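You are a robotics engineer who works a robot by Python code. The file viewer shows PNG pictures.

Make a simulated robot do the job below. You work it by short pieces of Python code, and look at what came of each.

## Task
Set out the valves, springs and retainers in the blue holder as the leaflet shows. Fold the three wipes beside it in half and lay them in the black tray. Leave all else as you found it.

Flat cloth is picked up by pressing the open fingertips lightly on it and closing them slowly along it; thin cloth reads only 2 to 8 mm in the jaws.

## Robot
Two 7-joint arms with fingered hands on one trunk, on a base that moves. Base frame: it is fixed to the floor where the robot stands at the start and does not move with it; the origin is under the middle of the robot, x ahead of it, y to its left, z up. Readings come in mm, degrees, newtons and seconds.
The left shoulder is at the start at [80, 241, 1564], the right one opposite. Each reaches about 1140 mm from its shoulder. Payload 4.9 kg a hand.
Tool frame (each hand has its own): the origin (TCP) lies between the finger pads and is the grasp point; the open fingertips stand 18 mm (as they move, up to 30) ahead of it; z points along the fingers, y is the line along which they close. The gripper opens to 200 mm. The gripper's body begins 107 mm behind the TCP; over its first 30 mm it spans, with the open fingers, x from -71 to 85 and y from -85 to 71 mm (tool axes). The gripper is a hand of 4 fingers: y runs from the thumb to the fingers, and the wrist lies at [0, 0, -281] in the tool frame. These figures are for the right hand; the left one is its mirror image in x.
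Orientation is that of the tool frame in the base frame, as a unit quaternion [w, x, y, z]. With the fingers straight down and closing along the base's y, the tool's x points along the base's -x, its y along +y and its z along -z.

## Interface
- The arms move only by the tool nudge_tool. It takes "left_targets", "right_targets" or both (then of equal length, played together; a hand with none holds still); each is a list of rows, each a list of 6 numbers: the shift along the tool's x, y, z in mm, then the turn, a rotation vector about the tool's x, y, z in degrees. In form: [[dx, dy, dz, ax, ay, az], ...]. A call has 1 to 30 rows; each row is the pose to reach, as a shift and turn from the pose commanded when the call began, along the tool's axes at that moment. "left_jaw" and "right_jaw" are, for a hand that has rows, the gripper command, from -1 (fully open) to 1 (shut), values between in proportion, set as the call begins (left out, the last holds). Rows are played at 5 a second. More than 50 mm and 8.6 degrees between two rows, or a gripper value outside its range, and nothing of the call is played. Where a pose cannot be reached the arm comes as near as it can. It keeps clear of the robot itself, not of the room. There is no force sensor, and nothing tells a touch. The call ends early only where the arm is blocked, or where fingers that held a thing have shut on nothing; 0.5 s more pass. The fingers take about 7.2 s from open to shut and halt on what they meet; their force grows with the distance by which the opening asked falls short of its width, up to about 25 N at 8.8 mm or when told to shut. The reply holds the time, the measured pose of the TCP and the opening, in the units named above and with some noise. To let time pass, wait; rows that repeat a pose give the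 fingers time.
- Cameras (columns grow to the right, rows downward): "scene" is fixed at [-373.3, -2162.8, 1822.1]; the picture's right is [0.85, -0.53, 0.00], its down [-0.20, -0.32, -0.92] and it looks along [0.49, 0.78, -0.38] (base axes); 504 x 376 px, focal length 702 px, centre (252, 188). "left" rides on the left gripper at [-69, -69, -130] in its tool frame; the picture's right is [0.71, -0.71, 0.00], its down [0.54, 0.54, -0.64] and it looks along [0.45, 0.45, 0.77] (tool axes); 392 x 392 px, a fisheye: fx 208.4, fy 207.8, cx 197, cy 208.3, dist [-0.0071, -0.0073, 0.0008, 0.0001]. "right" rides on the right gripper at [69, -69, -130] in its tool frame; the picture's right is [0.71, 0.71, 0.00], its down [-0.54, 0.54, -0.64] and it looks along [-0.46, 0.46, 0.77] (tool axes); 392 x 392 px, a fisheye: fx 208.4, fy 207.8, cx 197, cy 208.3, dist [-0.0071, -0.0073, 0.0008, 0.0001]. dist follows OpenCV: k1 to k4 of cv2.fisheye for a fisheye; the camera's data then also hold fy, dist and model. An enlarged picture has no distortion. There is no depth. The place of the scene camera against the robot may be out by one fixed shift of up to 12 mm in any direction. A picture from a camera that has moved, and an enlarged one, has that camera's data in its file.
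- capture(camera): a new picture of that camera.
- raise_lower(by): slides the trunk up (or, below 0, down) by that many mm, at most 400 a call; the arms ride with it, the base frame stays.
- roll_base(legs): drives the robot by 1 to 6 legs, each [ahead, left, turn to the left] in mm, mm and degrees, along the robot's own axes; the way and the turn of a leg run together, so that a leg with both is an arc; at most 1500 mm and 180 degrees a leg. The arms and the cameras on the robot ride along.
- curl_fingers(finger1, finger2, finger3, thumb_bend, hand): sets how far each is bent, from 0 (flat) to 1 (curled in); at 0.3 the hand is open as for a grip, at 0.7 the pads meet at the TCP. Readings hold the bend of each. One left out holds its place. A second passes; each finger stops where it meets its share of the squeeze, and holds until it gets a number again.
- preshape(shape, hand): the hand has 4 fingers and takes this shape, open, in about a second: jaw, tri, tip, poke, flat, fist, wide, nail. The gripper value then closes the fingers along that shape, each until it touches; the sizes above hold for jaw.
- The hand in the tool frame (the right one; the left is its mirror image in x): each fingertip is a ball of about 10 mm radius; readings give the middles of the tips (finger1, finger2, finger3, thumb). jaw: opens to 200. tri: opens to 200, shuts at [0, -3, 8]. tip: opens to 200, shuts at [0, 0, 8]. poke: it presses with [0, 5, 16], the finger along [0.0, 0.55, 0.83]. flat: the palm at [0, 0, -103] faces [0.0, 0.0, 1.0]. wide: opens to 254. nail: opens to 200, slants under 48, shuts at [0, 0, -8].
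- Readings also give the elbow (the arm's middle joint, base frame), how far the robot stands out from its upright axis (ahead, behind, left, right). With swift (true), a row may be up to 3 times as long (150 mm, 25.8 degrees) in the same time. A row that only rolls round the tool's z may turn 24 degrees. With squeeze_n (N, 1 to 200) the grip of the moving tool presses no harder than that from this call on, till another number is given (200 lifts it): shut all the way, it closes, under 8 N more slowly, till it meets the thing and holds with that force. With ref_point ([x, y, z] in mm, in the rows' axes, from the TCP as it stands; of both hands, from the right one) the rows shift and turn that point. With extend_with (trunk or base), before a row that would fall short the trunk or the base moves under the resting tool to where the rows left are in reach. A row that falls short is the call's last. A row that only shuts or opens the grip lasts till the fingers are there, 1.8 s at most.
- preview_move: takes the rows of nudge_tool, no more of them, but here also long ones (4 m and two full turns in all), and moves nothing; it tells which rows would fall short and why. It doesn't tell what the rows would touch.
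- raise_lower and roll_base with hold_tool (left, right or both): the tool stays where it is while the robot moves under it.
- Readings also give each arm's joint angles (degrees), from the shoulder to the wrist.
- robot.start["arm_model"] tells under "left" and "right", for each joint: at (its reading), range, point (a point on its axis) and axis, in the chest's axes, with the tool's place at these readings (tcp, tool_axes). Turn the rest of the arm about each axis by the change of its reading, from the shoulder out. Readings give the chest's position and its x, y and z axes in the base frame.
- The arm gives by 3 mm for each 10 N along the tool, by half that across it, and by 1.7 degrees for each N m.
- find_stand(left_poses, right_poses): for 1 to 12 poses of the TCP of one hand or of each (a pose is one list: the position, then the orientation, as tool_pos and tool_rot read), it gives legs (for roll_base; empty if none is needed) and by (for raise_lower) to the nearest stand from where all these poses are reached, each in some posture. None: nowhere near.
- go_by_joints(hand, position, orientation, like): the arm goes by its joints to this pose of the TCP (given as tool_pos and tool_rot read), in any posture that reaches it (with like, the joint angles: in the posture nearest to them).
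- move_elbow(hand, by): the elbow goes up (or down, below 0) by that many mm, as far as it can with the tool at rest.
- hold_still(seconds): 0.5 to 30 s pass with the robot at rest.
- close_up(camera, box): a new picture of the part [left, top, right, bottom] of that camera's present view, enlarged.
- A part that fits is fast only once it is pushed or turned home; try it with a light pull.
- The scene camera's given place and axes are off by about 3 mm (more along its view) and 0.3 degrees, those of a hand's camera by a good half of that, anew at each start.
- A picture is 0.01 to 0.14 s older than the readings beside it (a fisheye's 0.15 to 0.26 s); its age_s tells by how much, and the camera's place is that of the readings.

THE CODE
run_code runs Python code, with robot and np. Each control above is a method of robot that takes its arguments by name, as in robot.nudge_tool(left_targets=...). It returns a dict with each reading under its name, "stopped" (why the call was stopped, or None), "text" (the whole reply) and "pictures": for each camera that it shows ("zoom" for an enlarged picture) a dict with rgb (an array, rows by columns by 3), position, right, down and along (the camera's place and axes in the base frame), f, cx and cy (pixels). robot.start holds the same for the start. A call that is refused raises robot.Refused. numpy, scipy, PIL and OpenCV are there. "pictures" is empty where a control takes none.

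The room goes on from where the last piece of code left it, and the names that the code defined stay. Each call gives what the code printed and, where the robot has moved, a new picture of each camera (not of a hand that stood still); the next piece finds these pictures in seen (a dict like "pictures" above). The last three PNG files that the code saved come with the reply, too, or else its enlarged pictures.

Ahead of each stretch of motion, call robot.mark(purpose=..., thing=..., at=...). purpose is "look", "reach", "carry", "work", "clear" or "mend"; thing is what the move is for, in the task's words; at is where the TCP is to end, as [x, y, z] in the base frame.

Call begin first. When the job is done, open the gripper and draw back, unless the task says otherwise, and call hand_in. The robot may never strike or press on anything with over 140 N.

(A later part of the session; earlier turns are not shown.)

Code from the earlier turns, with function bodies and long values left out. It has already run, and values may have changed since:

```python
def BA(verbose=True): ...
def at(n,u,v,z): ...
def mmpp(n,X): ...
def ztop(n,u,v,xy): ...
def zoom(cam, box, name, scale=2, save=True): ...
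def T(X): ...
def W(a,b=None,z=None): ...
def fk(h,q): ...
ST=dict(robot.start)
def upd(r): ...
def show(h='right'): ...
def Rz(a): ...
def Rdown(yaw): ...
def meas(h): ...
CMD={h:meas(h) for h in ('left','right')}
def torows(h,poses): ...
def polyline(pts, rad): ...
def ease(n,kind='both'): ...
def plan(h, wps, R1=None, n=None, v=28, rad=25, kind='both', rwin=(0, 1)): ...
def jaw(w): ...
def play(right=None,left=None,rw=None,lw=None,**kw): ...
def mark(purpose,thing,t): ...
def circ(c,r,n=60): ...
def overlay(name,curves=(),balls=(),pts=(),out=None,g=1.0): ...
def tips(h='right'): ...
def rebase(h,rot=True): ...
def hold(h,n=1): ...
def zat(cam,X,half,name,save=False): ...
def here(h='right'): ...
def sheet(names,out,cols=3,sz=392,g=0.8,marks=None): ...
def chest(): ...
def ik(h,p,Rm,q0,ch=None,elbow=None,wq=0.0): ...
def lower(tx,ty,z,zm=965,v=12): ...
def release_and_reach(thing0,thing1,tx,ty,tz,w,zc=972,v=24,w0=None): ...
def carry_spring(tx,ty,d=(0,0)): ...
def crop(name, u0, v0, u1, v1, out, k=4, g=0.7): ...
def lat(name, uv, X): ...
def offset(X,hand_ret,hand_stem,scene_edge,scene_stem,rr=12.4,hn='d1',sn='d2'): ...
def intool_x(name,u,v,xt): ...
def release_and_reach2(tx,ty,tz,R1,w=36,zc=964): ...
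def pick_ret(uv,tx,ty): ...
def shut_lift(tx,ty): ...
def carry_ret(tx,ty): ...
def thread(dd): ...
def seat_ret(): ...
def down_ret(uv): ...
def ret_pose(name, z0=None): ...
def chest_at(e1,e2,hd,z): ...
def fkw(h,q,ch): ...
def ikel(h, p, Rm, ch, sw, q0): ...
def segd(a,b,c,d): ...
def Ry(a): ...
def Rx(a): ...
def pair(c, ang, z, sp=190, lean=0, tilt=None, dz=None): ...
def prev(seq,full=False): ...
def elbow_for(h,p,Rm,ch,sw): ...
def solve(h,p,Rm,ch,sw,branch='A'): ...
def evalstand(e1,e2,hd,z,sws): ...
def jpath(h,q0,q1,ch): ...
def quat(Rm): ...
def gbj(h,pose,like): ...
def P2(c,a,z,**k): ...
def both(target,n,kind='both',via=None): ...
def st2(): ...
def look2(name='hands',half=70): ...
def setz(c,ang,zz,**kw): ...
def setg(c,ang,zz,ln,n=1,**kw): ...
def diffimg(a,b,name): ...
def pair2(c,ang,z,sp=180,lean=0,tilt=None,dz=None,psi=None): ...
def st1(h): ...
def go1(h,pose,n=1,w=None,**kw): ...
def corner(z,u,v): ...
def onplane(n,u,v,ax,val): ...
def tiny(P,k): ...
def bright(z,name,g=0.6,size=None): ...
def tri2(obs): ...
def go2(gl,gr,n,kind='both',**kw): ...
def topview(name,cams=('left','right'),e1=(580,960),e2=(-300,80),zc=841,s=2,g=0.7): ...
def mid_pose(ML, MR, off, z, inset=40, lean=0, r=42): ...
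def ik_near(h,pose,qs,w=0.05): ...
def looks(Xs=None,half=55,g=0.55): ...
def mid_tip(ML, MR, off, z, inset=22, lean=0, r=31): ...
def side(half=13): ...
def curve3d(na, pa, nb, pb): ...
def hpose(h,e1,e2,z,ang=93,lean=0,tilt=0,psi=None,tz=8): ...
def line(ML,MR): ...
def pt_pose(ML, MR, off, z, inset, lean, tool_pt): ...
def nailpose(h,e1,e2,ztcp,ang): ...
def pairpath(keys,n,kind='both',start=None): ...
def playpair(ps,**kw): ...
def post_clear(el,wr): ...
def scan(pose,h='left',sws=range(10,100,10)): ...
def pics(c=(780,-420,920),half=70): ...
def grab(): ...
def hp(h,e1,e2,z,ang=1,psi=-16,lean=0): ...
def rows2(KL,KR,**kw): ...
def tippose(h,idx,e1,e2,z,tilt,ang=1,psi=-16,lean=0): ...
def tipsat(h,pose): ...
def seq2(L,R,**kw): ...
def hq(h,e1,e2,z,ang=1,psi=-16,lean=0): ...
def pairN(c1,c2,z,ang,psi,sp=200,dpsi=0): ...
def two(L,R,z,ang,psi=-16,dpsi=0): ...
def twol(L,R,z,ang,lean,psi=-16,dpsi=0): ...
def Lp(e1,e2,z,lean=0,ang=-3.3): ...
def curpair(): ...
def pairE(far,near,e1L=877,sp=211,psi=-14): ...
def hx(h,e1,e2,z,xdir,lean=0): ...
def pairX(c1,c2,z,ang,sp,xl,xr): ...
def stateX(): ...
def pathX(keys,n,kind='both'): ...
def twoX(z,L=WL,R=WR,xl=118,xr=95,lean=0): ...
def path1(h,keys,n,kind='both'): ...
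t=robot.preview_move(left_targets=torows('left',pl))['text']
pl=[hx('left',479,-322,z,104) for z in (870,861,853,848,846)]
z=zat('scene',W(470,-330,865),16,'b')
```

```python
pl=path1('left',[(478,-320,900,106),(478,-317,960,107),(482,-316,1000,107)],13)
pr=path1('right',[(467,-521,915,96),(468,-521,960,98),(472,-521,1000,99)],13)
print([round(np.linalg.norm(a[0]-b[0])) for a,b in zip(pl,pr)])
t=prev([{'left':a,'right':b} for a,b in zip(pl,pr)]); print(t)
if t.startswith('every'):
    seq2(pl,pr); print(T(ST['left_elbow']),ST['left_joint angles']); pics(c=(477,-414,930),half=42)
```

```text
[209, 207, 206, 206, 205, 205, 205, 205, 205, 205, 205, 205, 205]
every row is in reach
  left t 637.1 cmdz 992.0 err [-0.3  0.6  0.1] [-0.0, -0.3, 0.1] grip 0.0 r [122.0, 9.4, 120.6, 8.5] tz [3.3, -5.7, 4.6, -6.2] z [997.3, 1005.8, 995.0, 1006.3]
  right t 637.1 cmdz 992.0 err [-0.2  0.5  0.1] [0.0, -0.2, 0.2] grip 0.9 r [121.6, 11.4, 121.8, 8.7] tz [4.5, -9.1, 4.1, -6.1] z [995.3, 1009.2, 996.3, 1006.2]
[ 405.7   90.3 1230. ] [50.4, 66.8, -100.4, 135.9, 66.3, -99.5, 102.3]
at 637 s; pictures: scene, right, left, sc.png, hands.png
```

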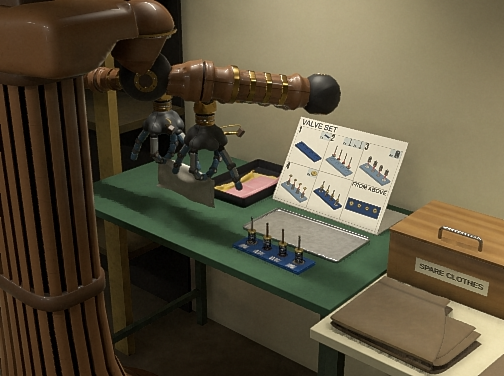

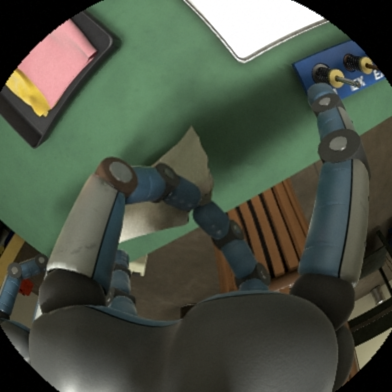

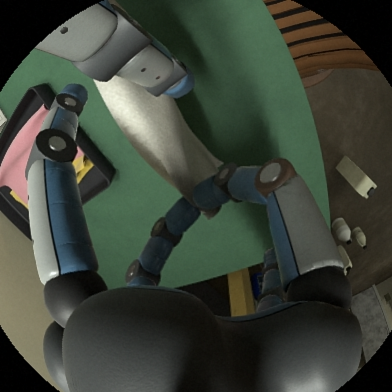

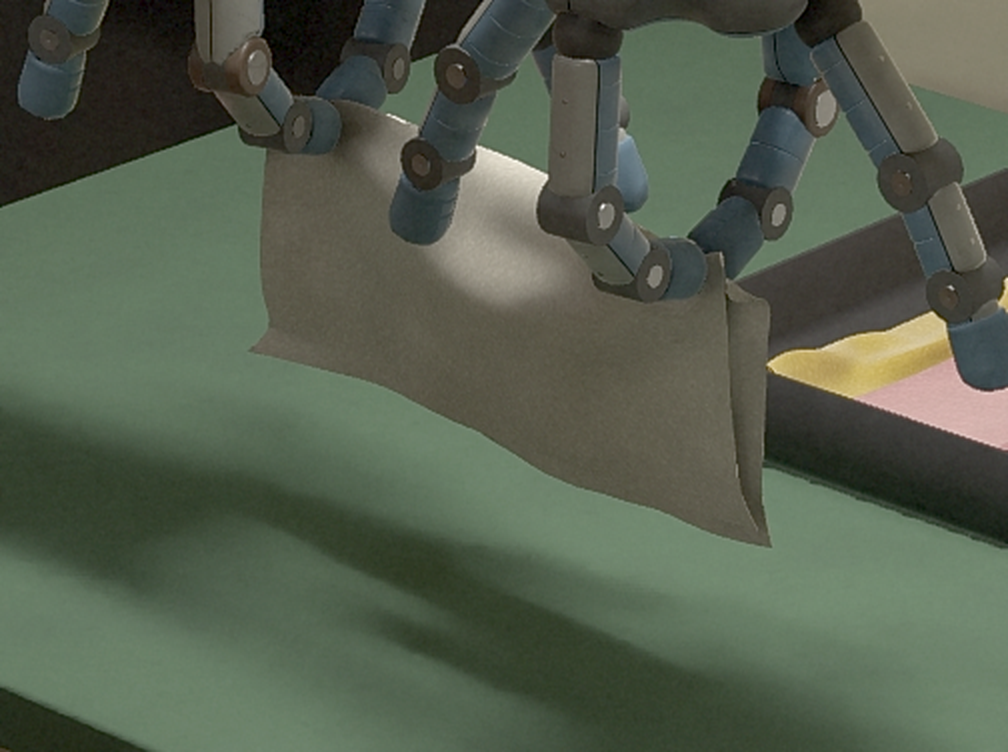

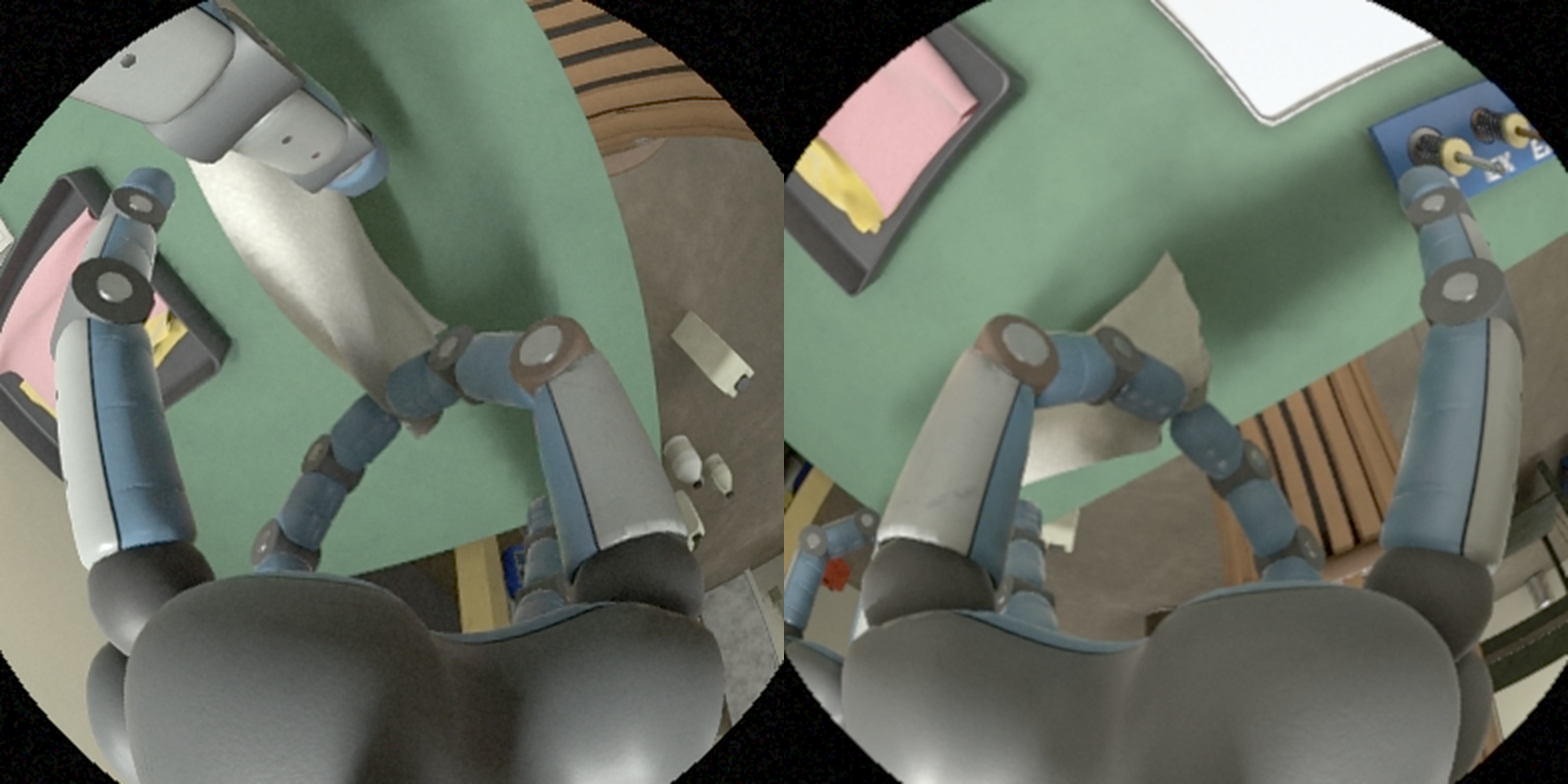

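```python
grab()
z=zat('scene',W(480,-310,940),18,'b'); bright(z,'b',0.55)
z=zat('left',W(475,-310,910),45,'c'); bright(z,'c',0.6)
z=zat('right',W(480,-420,900),60,'d'); bright(z,'d',0.6)
```

```text
at 642 s; pictures: b.png, c.png, d.png
```

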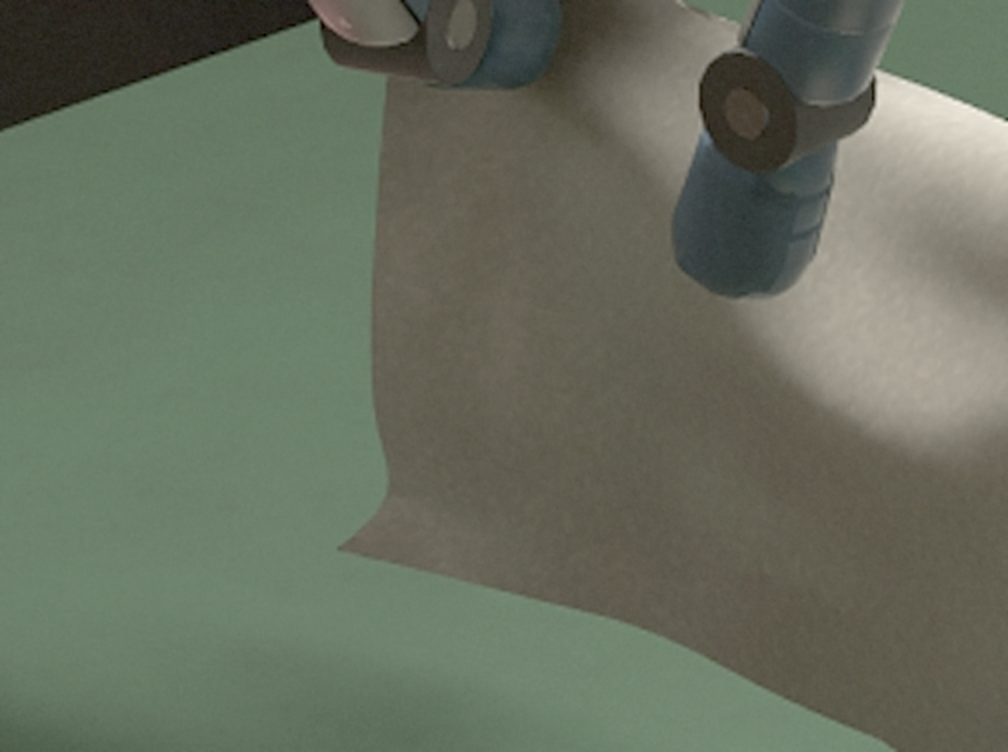

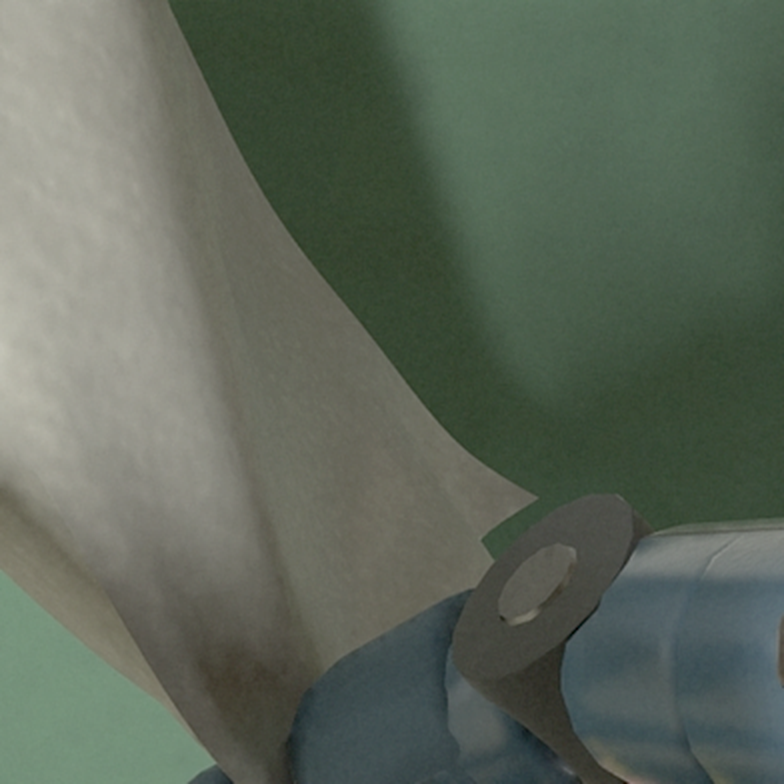

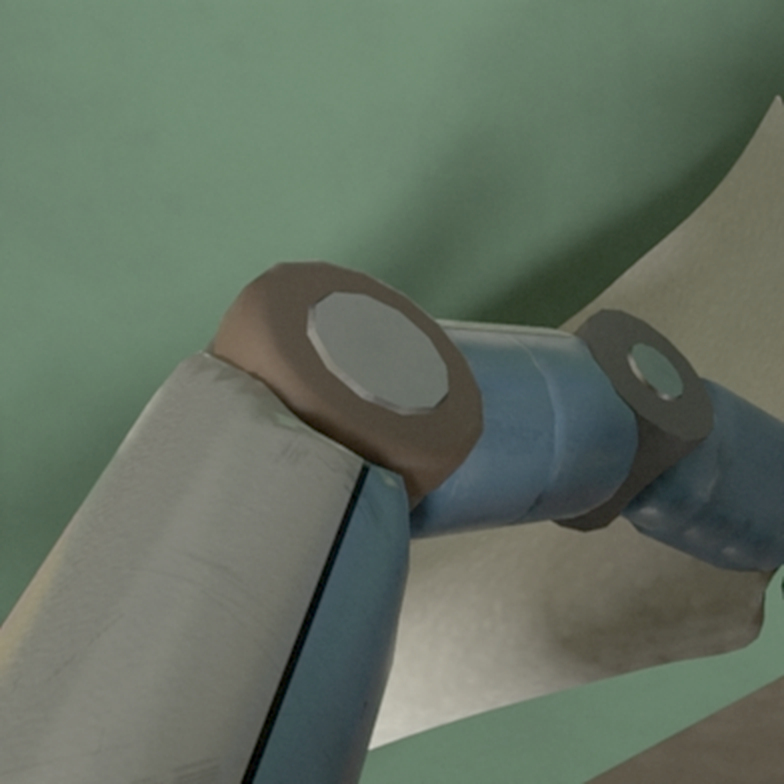

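```python
print('left end near layer',tri2([('b',337,548),('c',537,498)]),T(CMD['left'][0]))
mark('carry','white wipe',(772,-445,890))
p,Rm=CMD['left']; r=go1('left',(p+np.array([0,0,1.5]),Rm),squeeze_n=9)
r=upd(robot.curl_fingers(finger3=0.5,hand='left')); st1('left')
keys=[(560,-428,1003,60,205,76,72),(660,-415,1008,28,205,43,41),(715,-385,1010,12,205,27,26)]
ps=pathX(keys,17); t=prev(ps); print(t)
if t.startswith('every'):
    playpair(ps); print(T(ST['left_elbow']),ST['left_joint angles']); pics(c=(720,-385,930),half=46)
```

```text
left end near layer (array([ 460.5, -289.5,  911.4]), [0.3, 0.3]) [ 482. -316. 1000.]
  left t 643.9 cmdz 993.5 err [-0.   0.2 -0.1] [-0.0, -0.3, 0.1] grip 102.4 r [116.7, 9.4, 94.7, 8.5] tz [6.4, -5.7, 12.8, -6.2] z [995.5, 1007.1, 988.2, 1007.6]
every row is in reach
  left t 647.9 cmdz 1002.0 err [-0.  -0.2 -0.3] [-0.3, -0.2, -0.2] grip 102.3 r [116.7, 9.4, 67.5, 8.5] tz [6.4, -5.7, 10.9, -6.2] z [1003.8, 1015.4, 998.5, 1015.9]
  right t 647.9 cmdz 1002.0 err [ 0.3  0.3 -0.3] [0.0, 0.0, -0.1] grip 0.9 r [121.6, 11.4, 121.8, 8.7] tz [4.5, -9.1, 4.1, -6.1] z [1005.2, 1018.8, 1005.6, 1015.8]
[ 533.4  -53.8 1336. ] [24.2, 80.5, -93.0, 77.8, 81.2, -84.6, -8.8]
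at 648 s; pictures: scene, right, left, sc.png, hands.png
```

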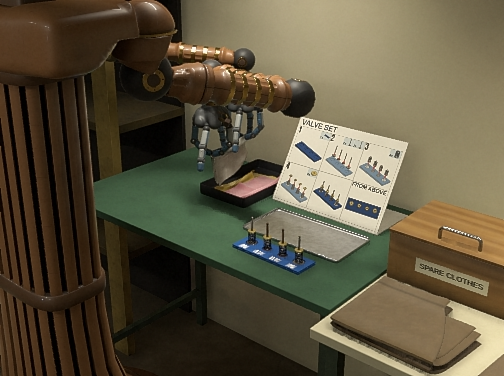

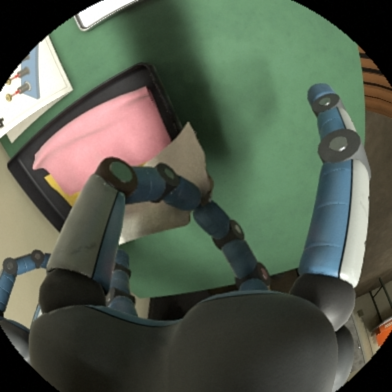

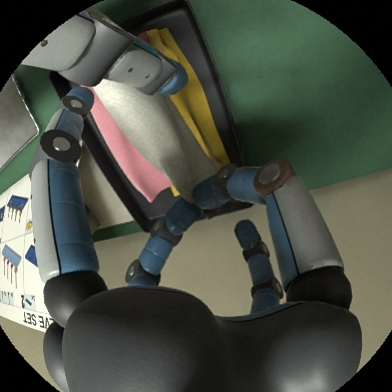

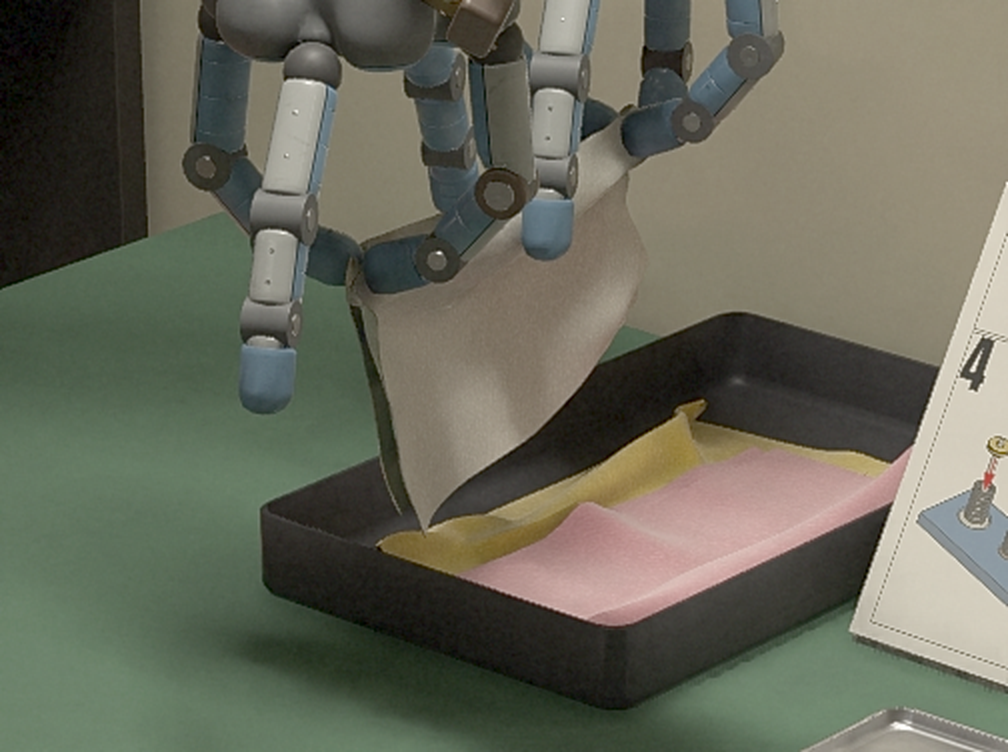

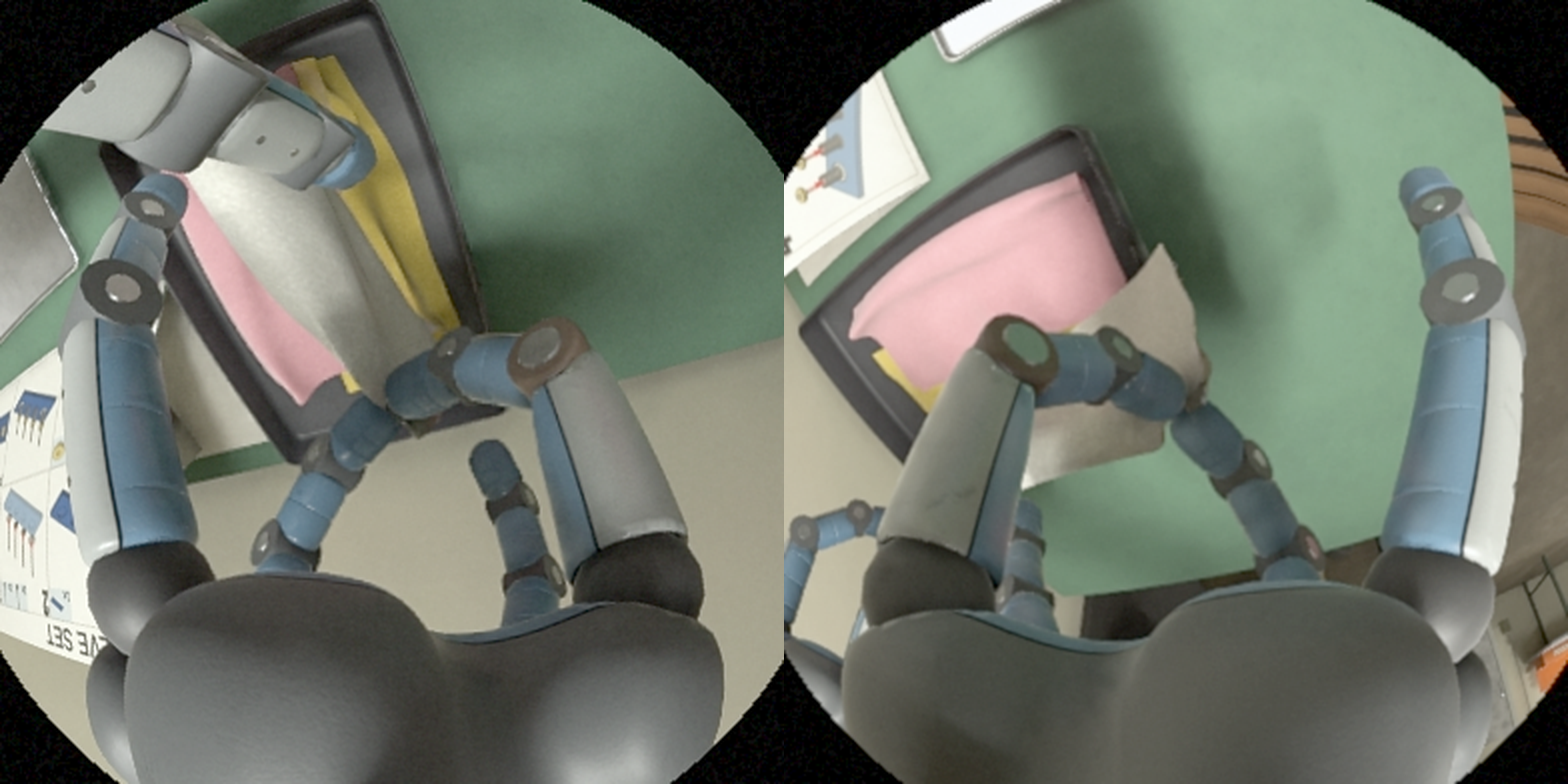

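```python
grab()
z=zat('scene',W(815,-362,955),20,'b'); bright(z,'b',0.6)
z=zat('left',CMD['left'][0]+np.array([0,0,-40.]),50,'c'); bright(z,'c',0.6)
print(T(CMD['left'][0]),T(CMD['right'][0]))
print('near right layer',tri2([('a',425,533),('R',1160-784,243)]))
```

```text
[ 815.3 -363.7 1010. ] [ 614.7 -406.3 1010. ]
near right layer (array([ 615.1, -437.7,  904.7]), [1.4, 1.4])
at 649 s; pictures: b.png, c.png
```

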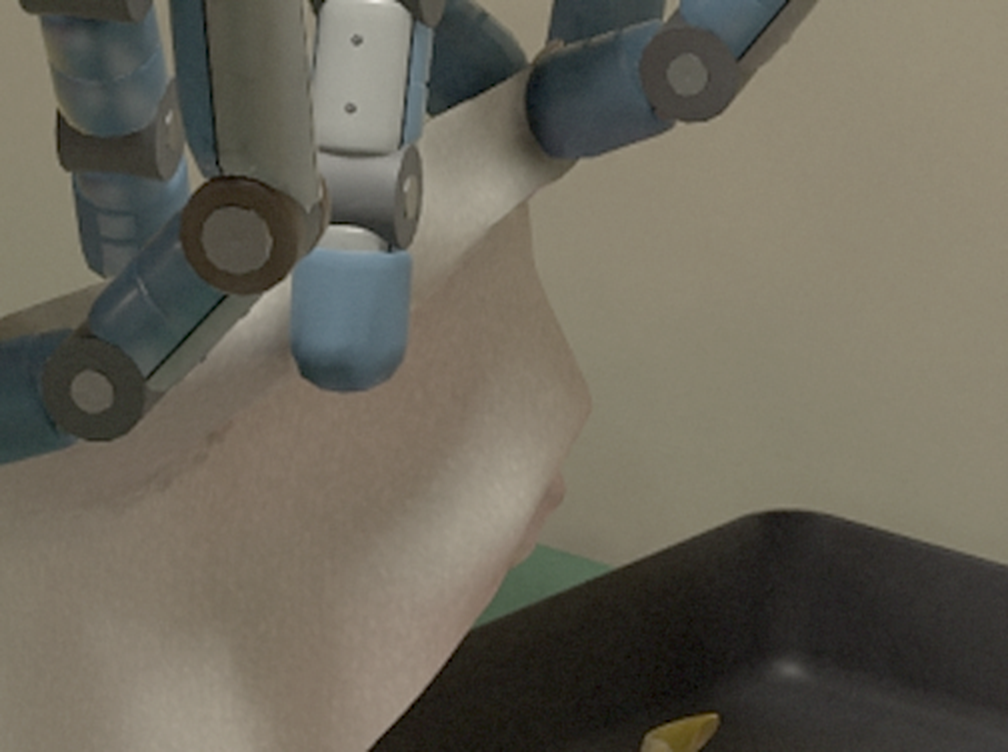

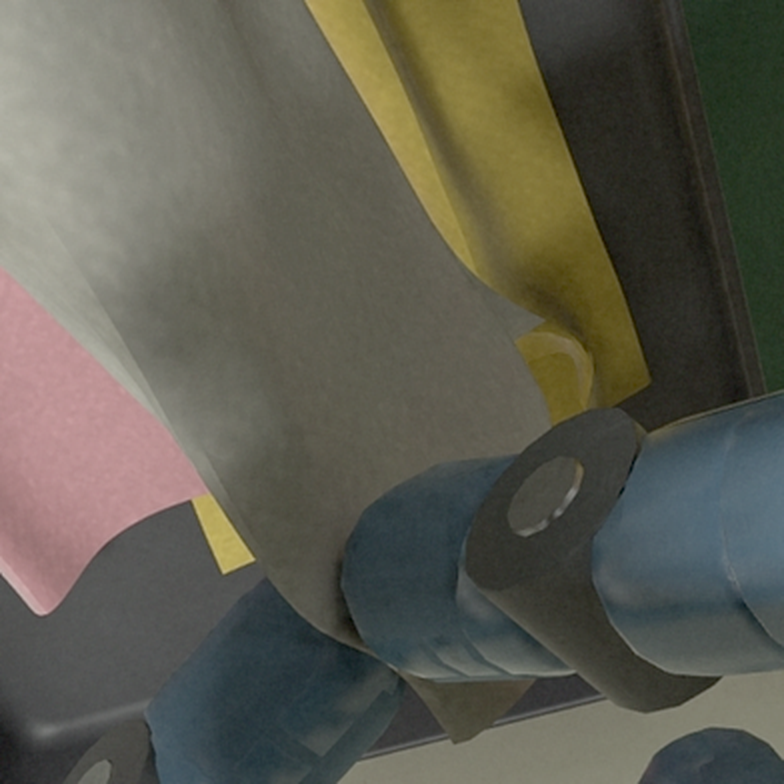

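```python
keys=[(748,-402,1006,2,205,16,16),(773,-430,996,-5,205,9,9),(775,-434,982,-7,205,7,7)]
ps=pathX(keys,10); t=prev(ps); print(t)
if t.startswith('every'):
    playpair(ps); print(T(CMD['left'][0]),T(CMD['right'][0])); pics(c=(775,-434,915),half=40)
```

```text
every row is in reach
  left t 651.9 cmdz 974.0 err [-0.5  0.6  0.2] [-0.1, -0.1, 0.0] grip 102.4 r [116.7, 11.9, 60.0, 6.5] tz [6.4, -4.1, 7.8, -6.8] z [976.1, 986.3, 974.3, 989.0]
  right t 651.9 cmdz 974.0 err [ 0.4 -0.3 -0.2] [0.0, -0.1, 0.0] grip 0.9 r [121.6, 11.4, 121.8, 8.7] tz [4.5, -9.1, 4.1, -6.1] z [977.1, 990.9, 977.9, 987.9]
[ 876.7 -446.5  982. ] [ 673.3 -421.5  982. ]
at 652 s; pictures: scene, right, left, sc.png, hands.png
```

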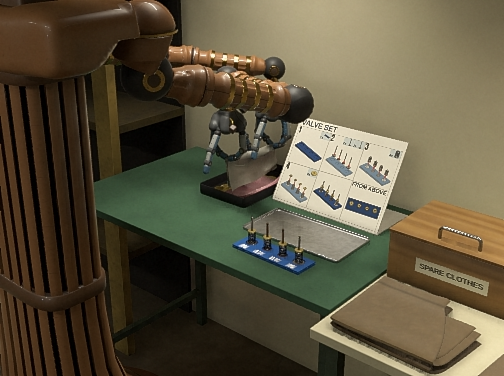

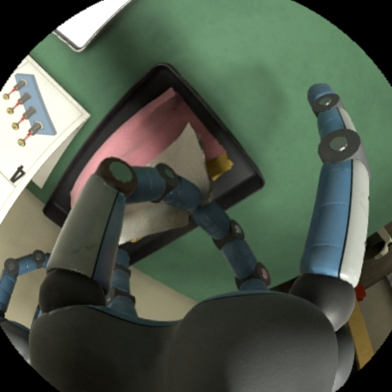

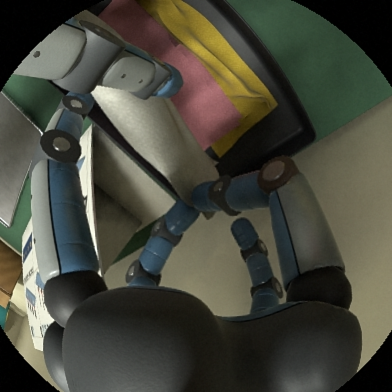

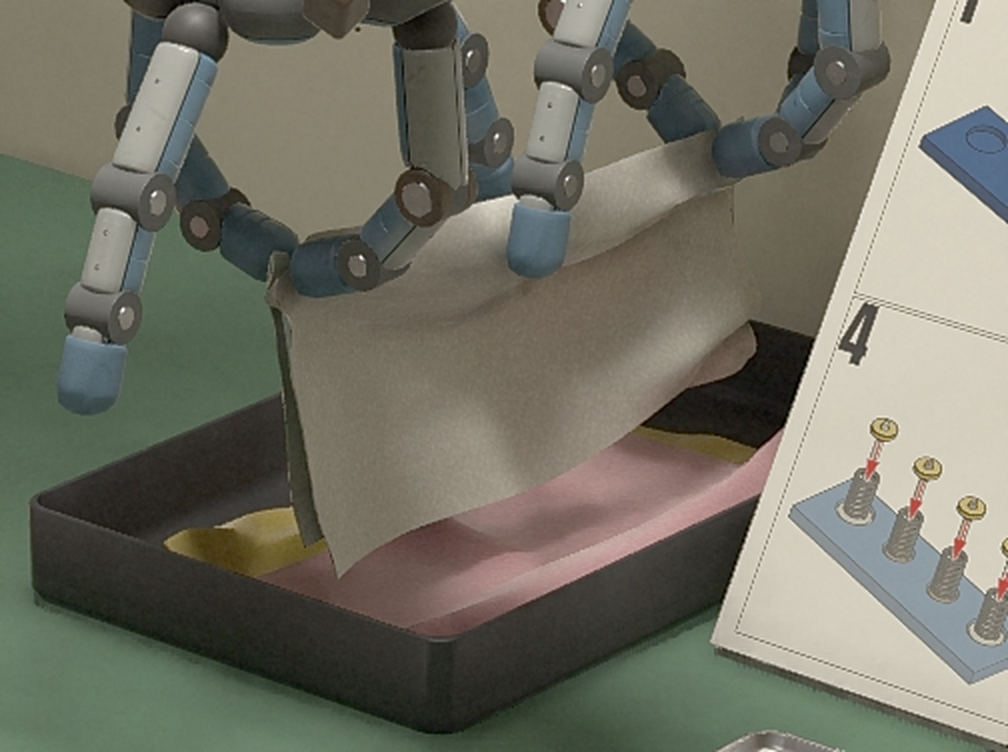

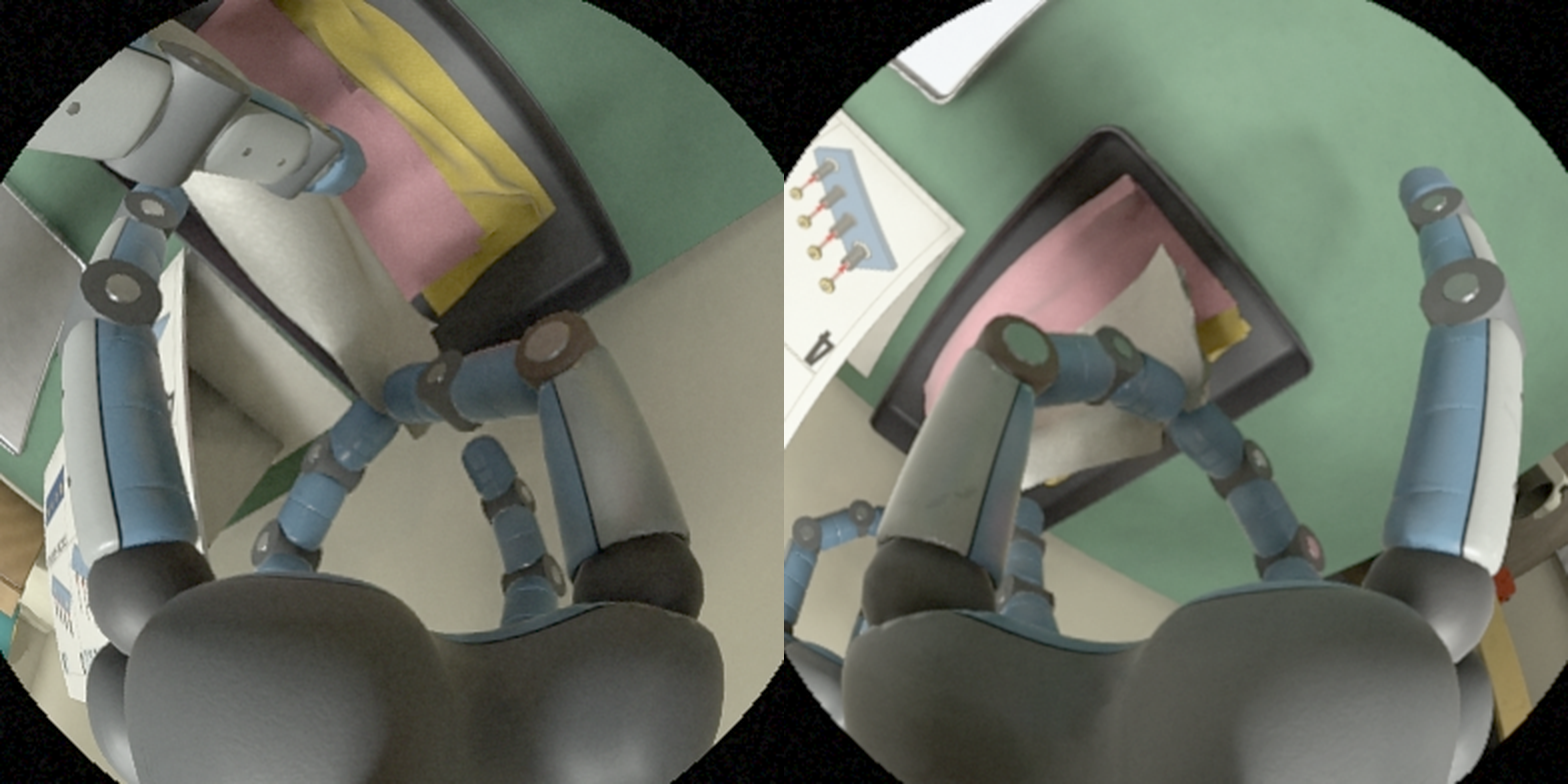

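```python
grab()
print('near right layer',tri2([('a',338,577),('R',1163-784,243)]))
print('near left layer',tri2([('a',303,546),('R',1185-784,270)]))
print('far left layer',tri2([('a',748,322),('L',438,326)]))
for e in (-440,-450,-460,-470): print('far right layer',onplane('a',762,292,1,e))
z=zat('scene',W(890,-447,935),16,'b'); bright(z,'b',0.6)
```

```text
near right layer (array([ 662.8, -450.4,  874.6]), [1.5, 1.5])
near left layer (array([ 662.2, -432.2,  882.1]), [2.4, 2.4])
far left layer (array([ 904.4, -436.9,  899.4]), [6.3, 6.3])
far right layer [ 917. -440.  912.]
far right layer [ 905. -450.  918.]
far right layer [ 893. -460.  924.]
far right layer [ 881. -470.  930.]
at 653 s; pictures: b.png
```

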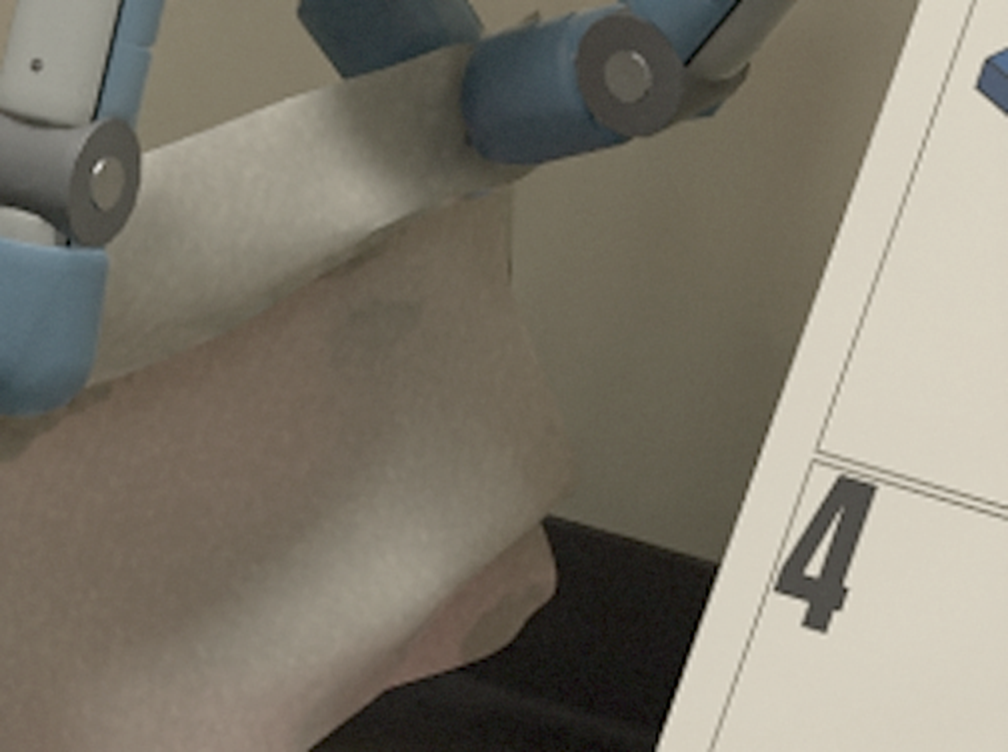

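```python
K=[((-448,978),(-426,980)),((-451,968),(-434,973)),((-452,956),(-440,965)),((-452,946),(-441,958)),((-451,939),(-437,953)),((-441,934),(-425,949)),((-426,930),(-412,945)),((-421,926),(-405,941)),((-428,922),(-404,937)),((-438,918),(-405,934)),((-441,912),(-404,930)),((-440,907),(-402,926))]
ps=[pairE(a,b,e1L=877,sp=205) for a,b in K]
t=prev(ps); print(t)
if t.startswith('every'):
    playpair(ps); pics(c=(775,-425,890),half=40)
```

```text
every row is in reach
  left t 655.6 cmdz 899.0 err [-0.1  0.6 -0.2] [-0.2, 0.1, 0.0] grip 102.4 r [116.7, 11.0, 60.0, 6.5] tz [6.4, -4.3, 7.8, -6.8] z [900.2, 911.1, 899.1, 913.6]
  right t 655.6 cmdz 918.0 err [-0.4 -0.  -0.1] [0.3, 0.1, 0.0] grip 0.9 r [121.6, 11.4, 121.8, 8.7] tz [4.5, -9.1, 4.1, -6.1] z [921.5, 934.9, 921.7, 932.1]
at 656 s; pictures: scene, right, left, sc.png, hands.png
```

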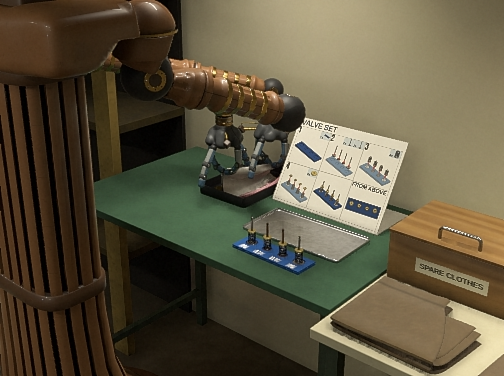

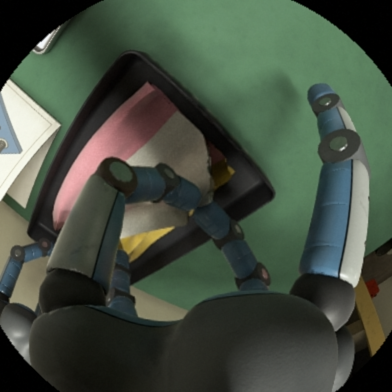

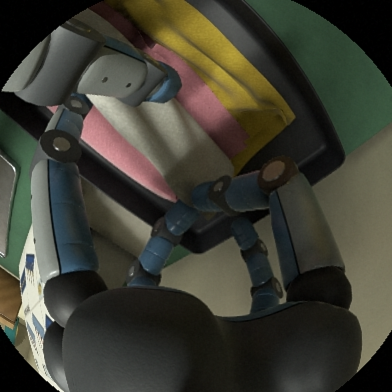

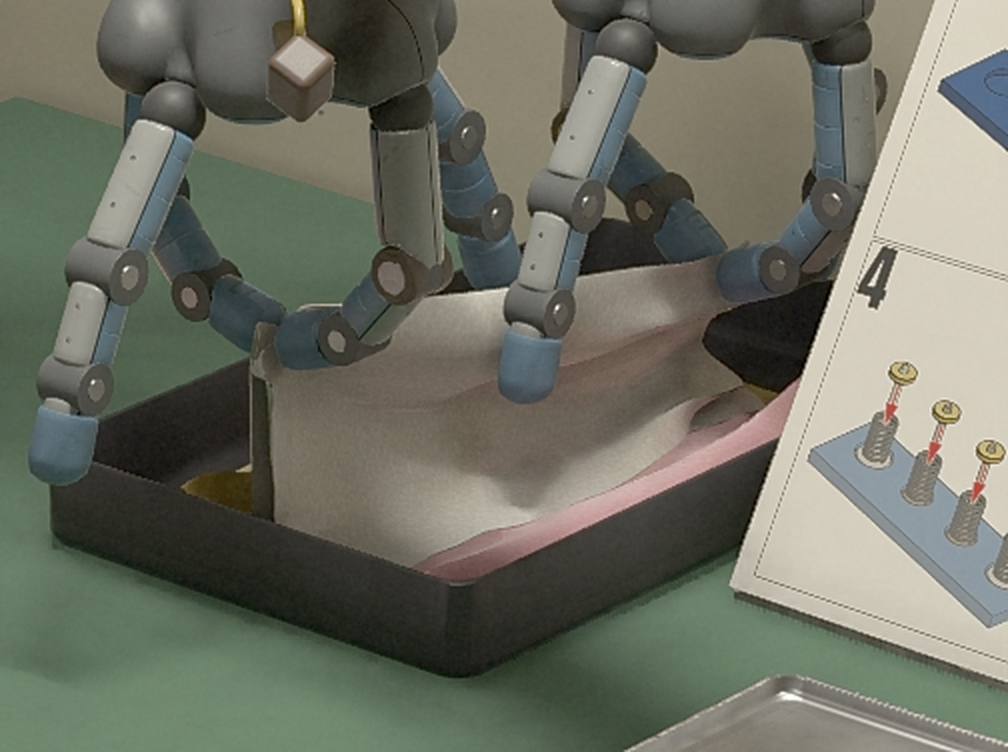

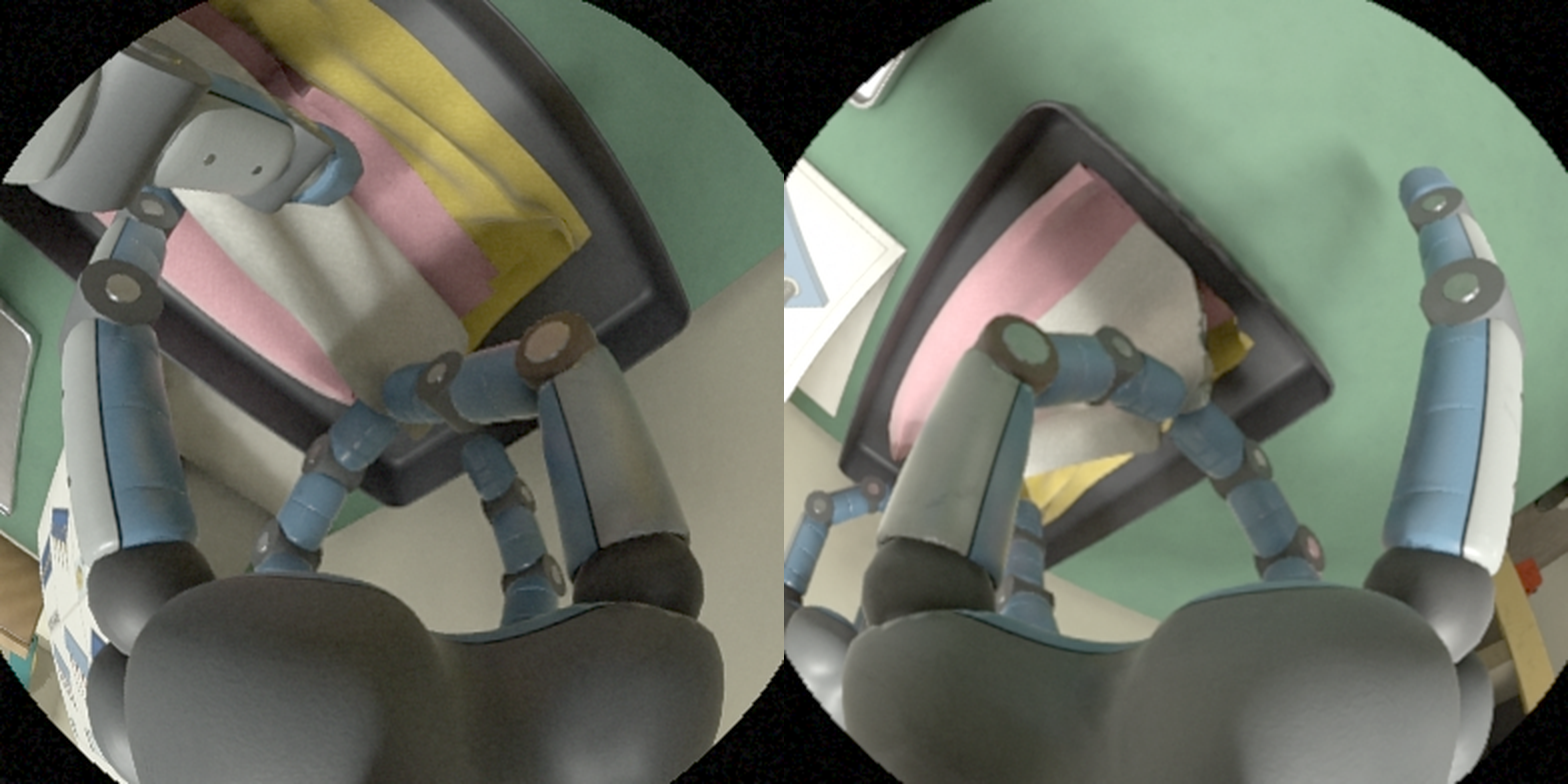

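```python
grab()
z=zat('scene',W(880,-440,865),12,'b'); bright(z,'b',0.6)
print('near top corner',onplane('R',1140-784,218,2,853))
for u,v in [(410,570),(480,535),(560,505),(610,490),(690,430),(745,385)]: print(onplane('a',u,v,2,853))
```

```text
near top corner [ 654. -453.  853.]
[ 680. -463.  853.]
[ 721. -460.  853.]
[ 763. -463.  853.]
[ 786. -467.  853.]
[ 852. -450.  853.]
[ 902. -436.  853.]
at 657 s; pictures: b.png
```

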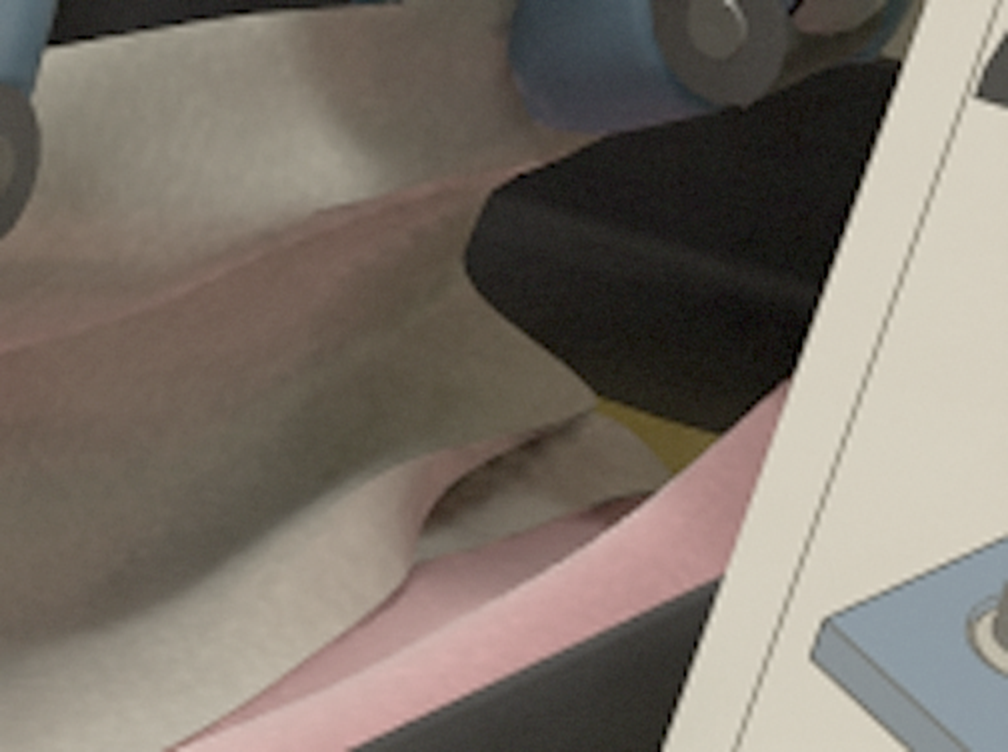

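```python
K=[((-436,907),(-399,925)),((-424,905),(-389,921)),((-409,899),(-376,912)),((-397,892),(-364,902)),((-391,888),(-357,896)),((-389,887),(-355,895))]
ps=[pairE(a,b,e1L=877,sp=205,psi=-16) for a,b in K]
t=prev(ps); print(t)
if t.startswith('every'):
    playpair(ps); pics(c=(775,-405,880),half=40); topview('tv',e1=(600,980),e2=(-550,-280),zc=855)
```

```text
every row is in reach
  left t 658.2 cmdz 879.0 err [-0.5  0.3 -0.4] [-0.1, -0.1, 0.0] grip 102.4 r [116.7, 11.2, 60.0, 6.5] tz [6.4, -4.8, 7.8, -6.8] z [880.5, 891.4, 878.7, 893.4]
  right t 658.2 cmdz 887.0 err [ 0.4  0.4 -0.4] [-0.0, 0.1, -0.1] grip 0.9 r [121.6, 11.4, 121.8, 8.7] tz [4.5, -9.1, 4.1, -6.1] z [890.3, 903.7, 890.3, 900.7]
at 659 s; pictures: scene, right, left, sc.png, hands.png, tv.png
```

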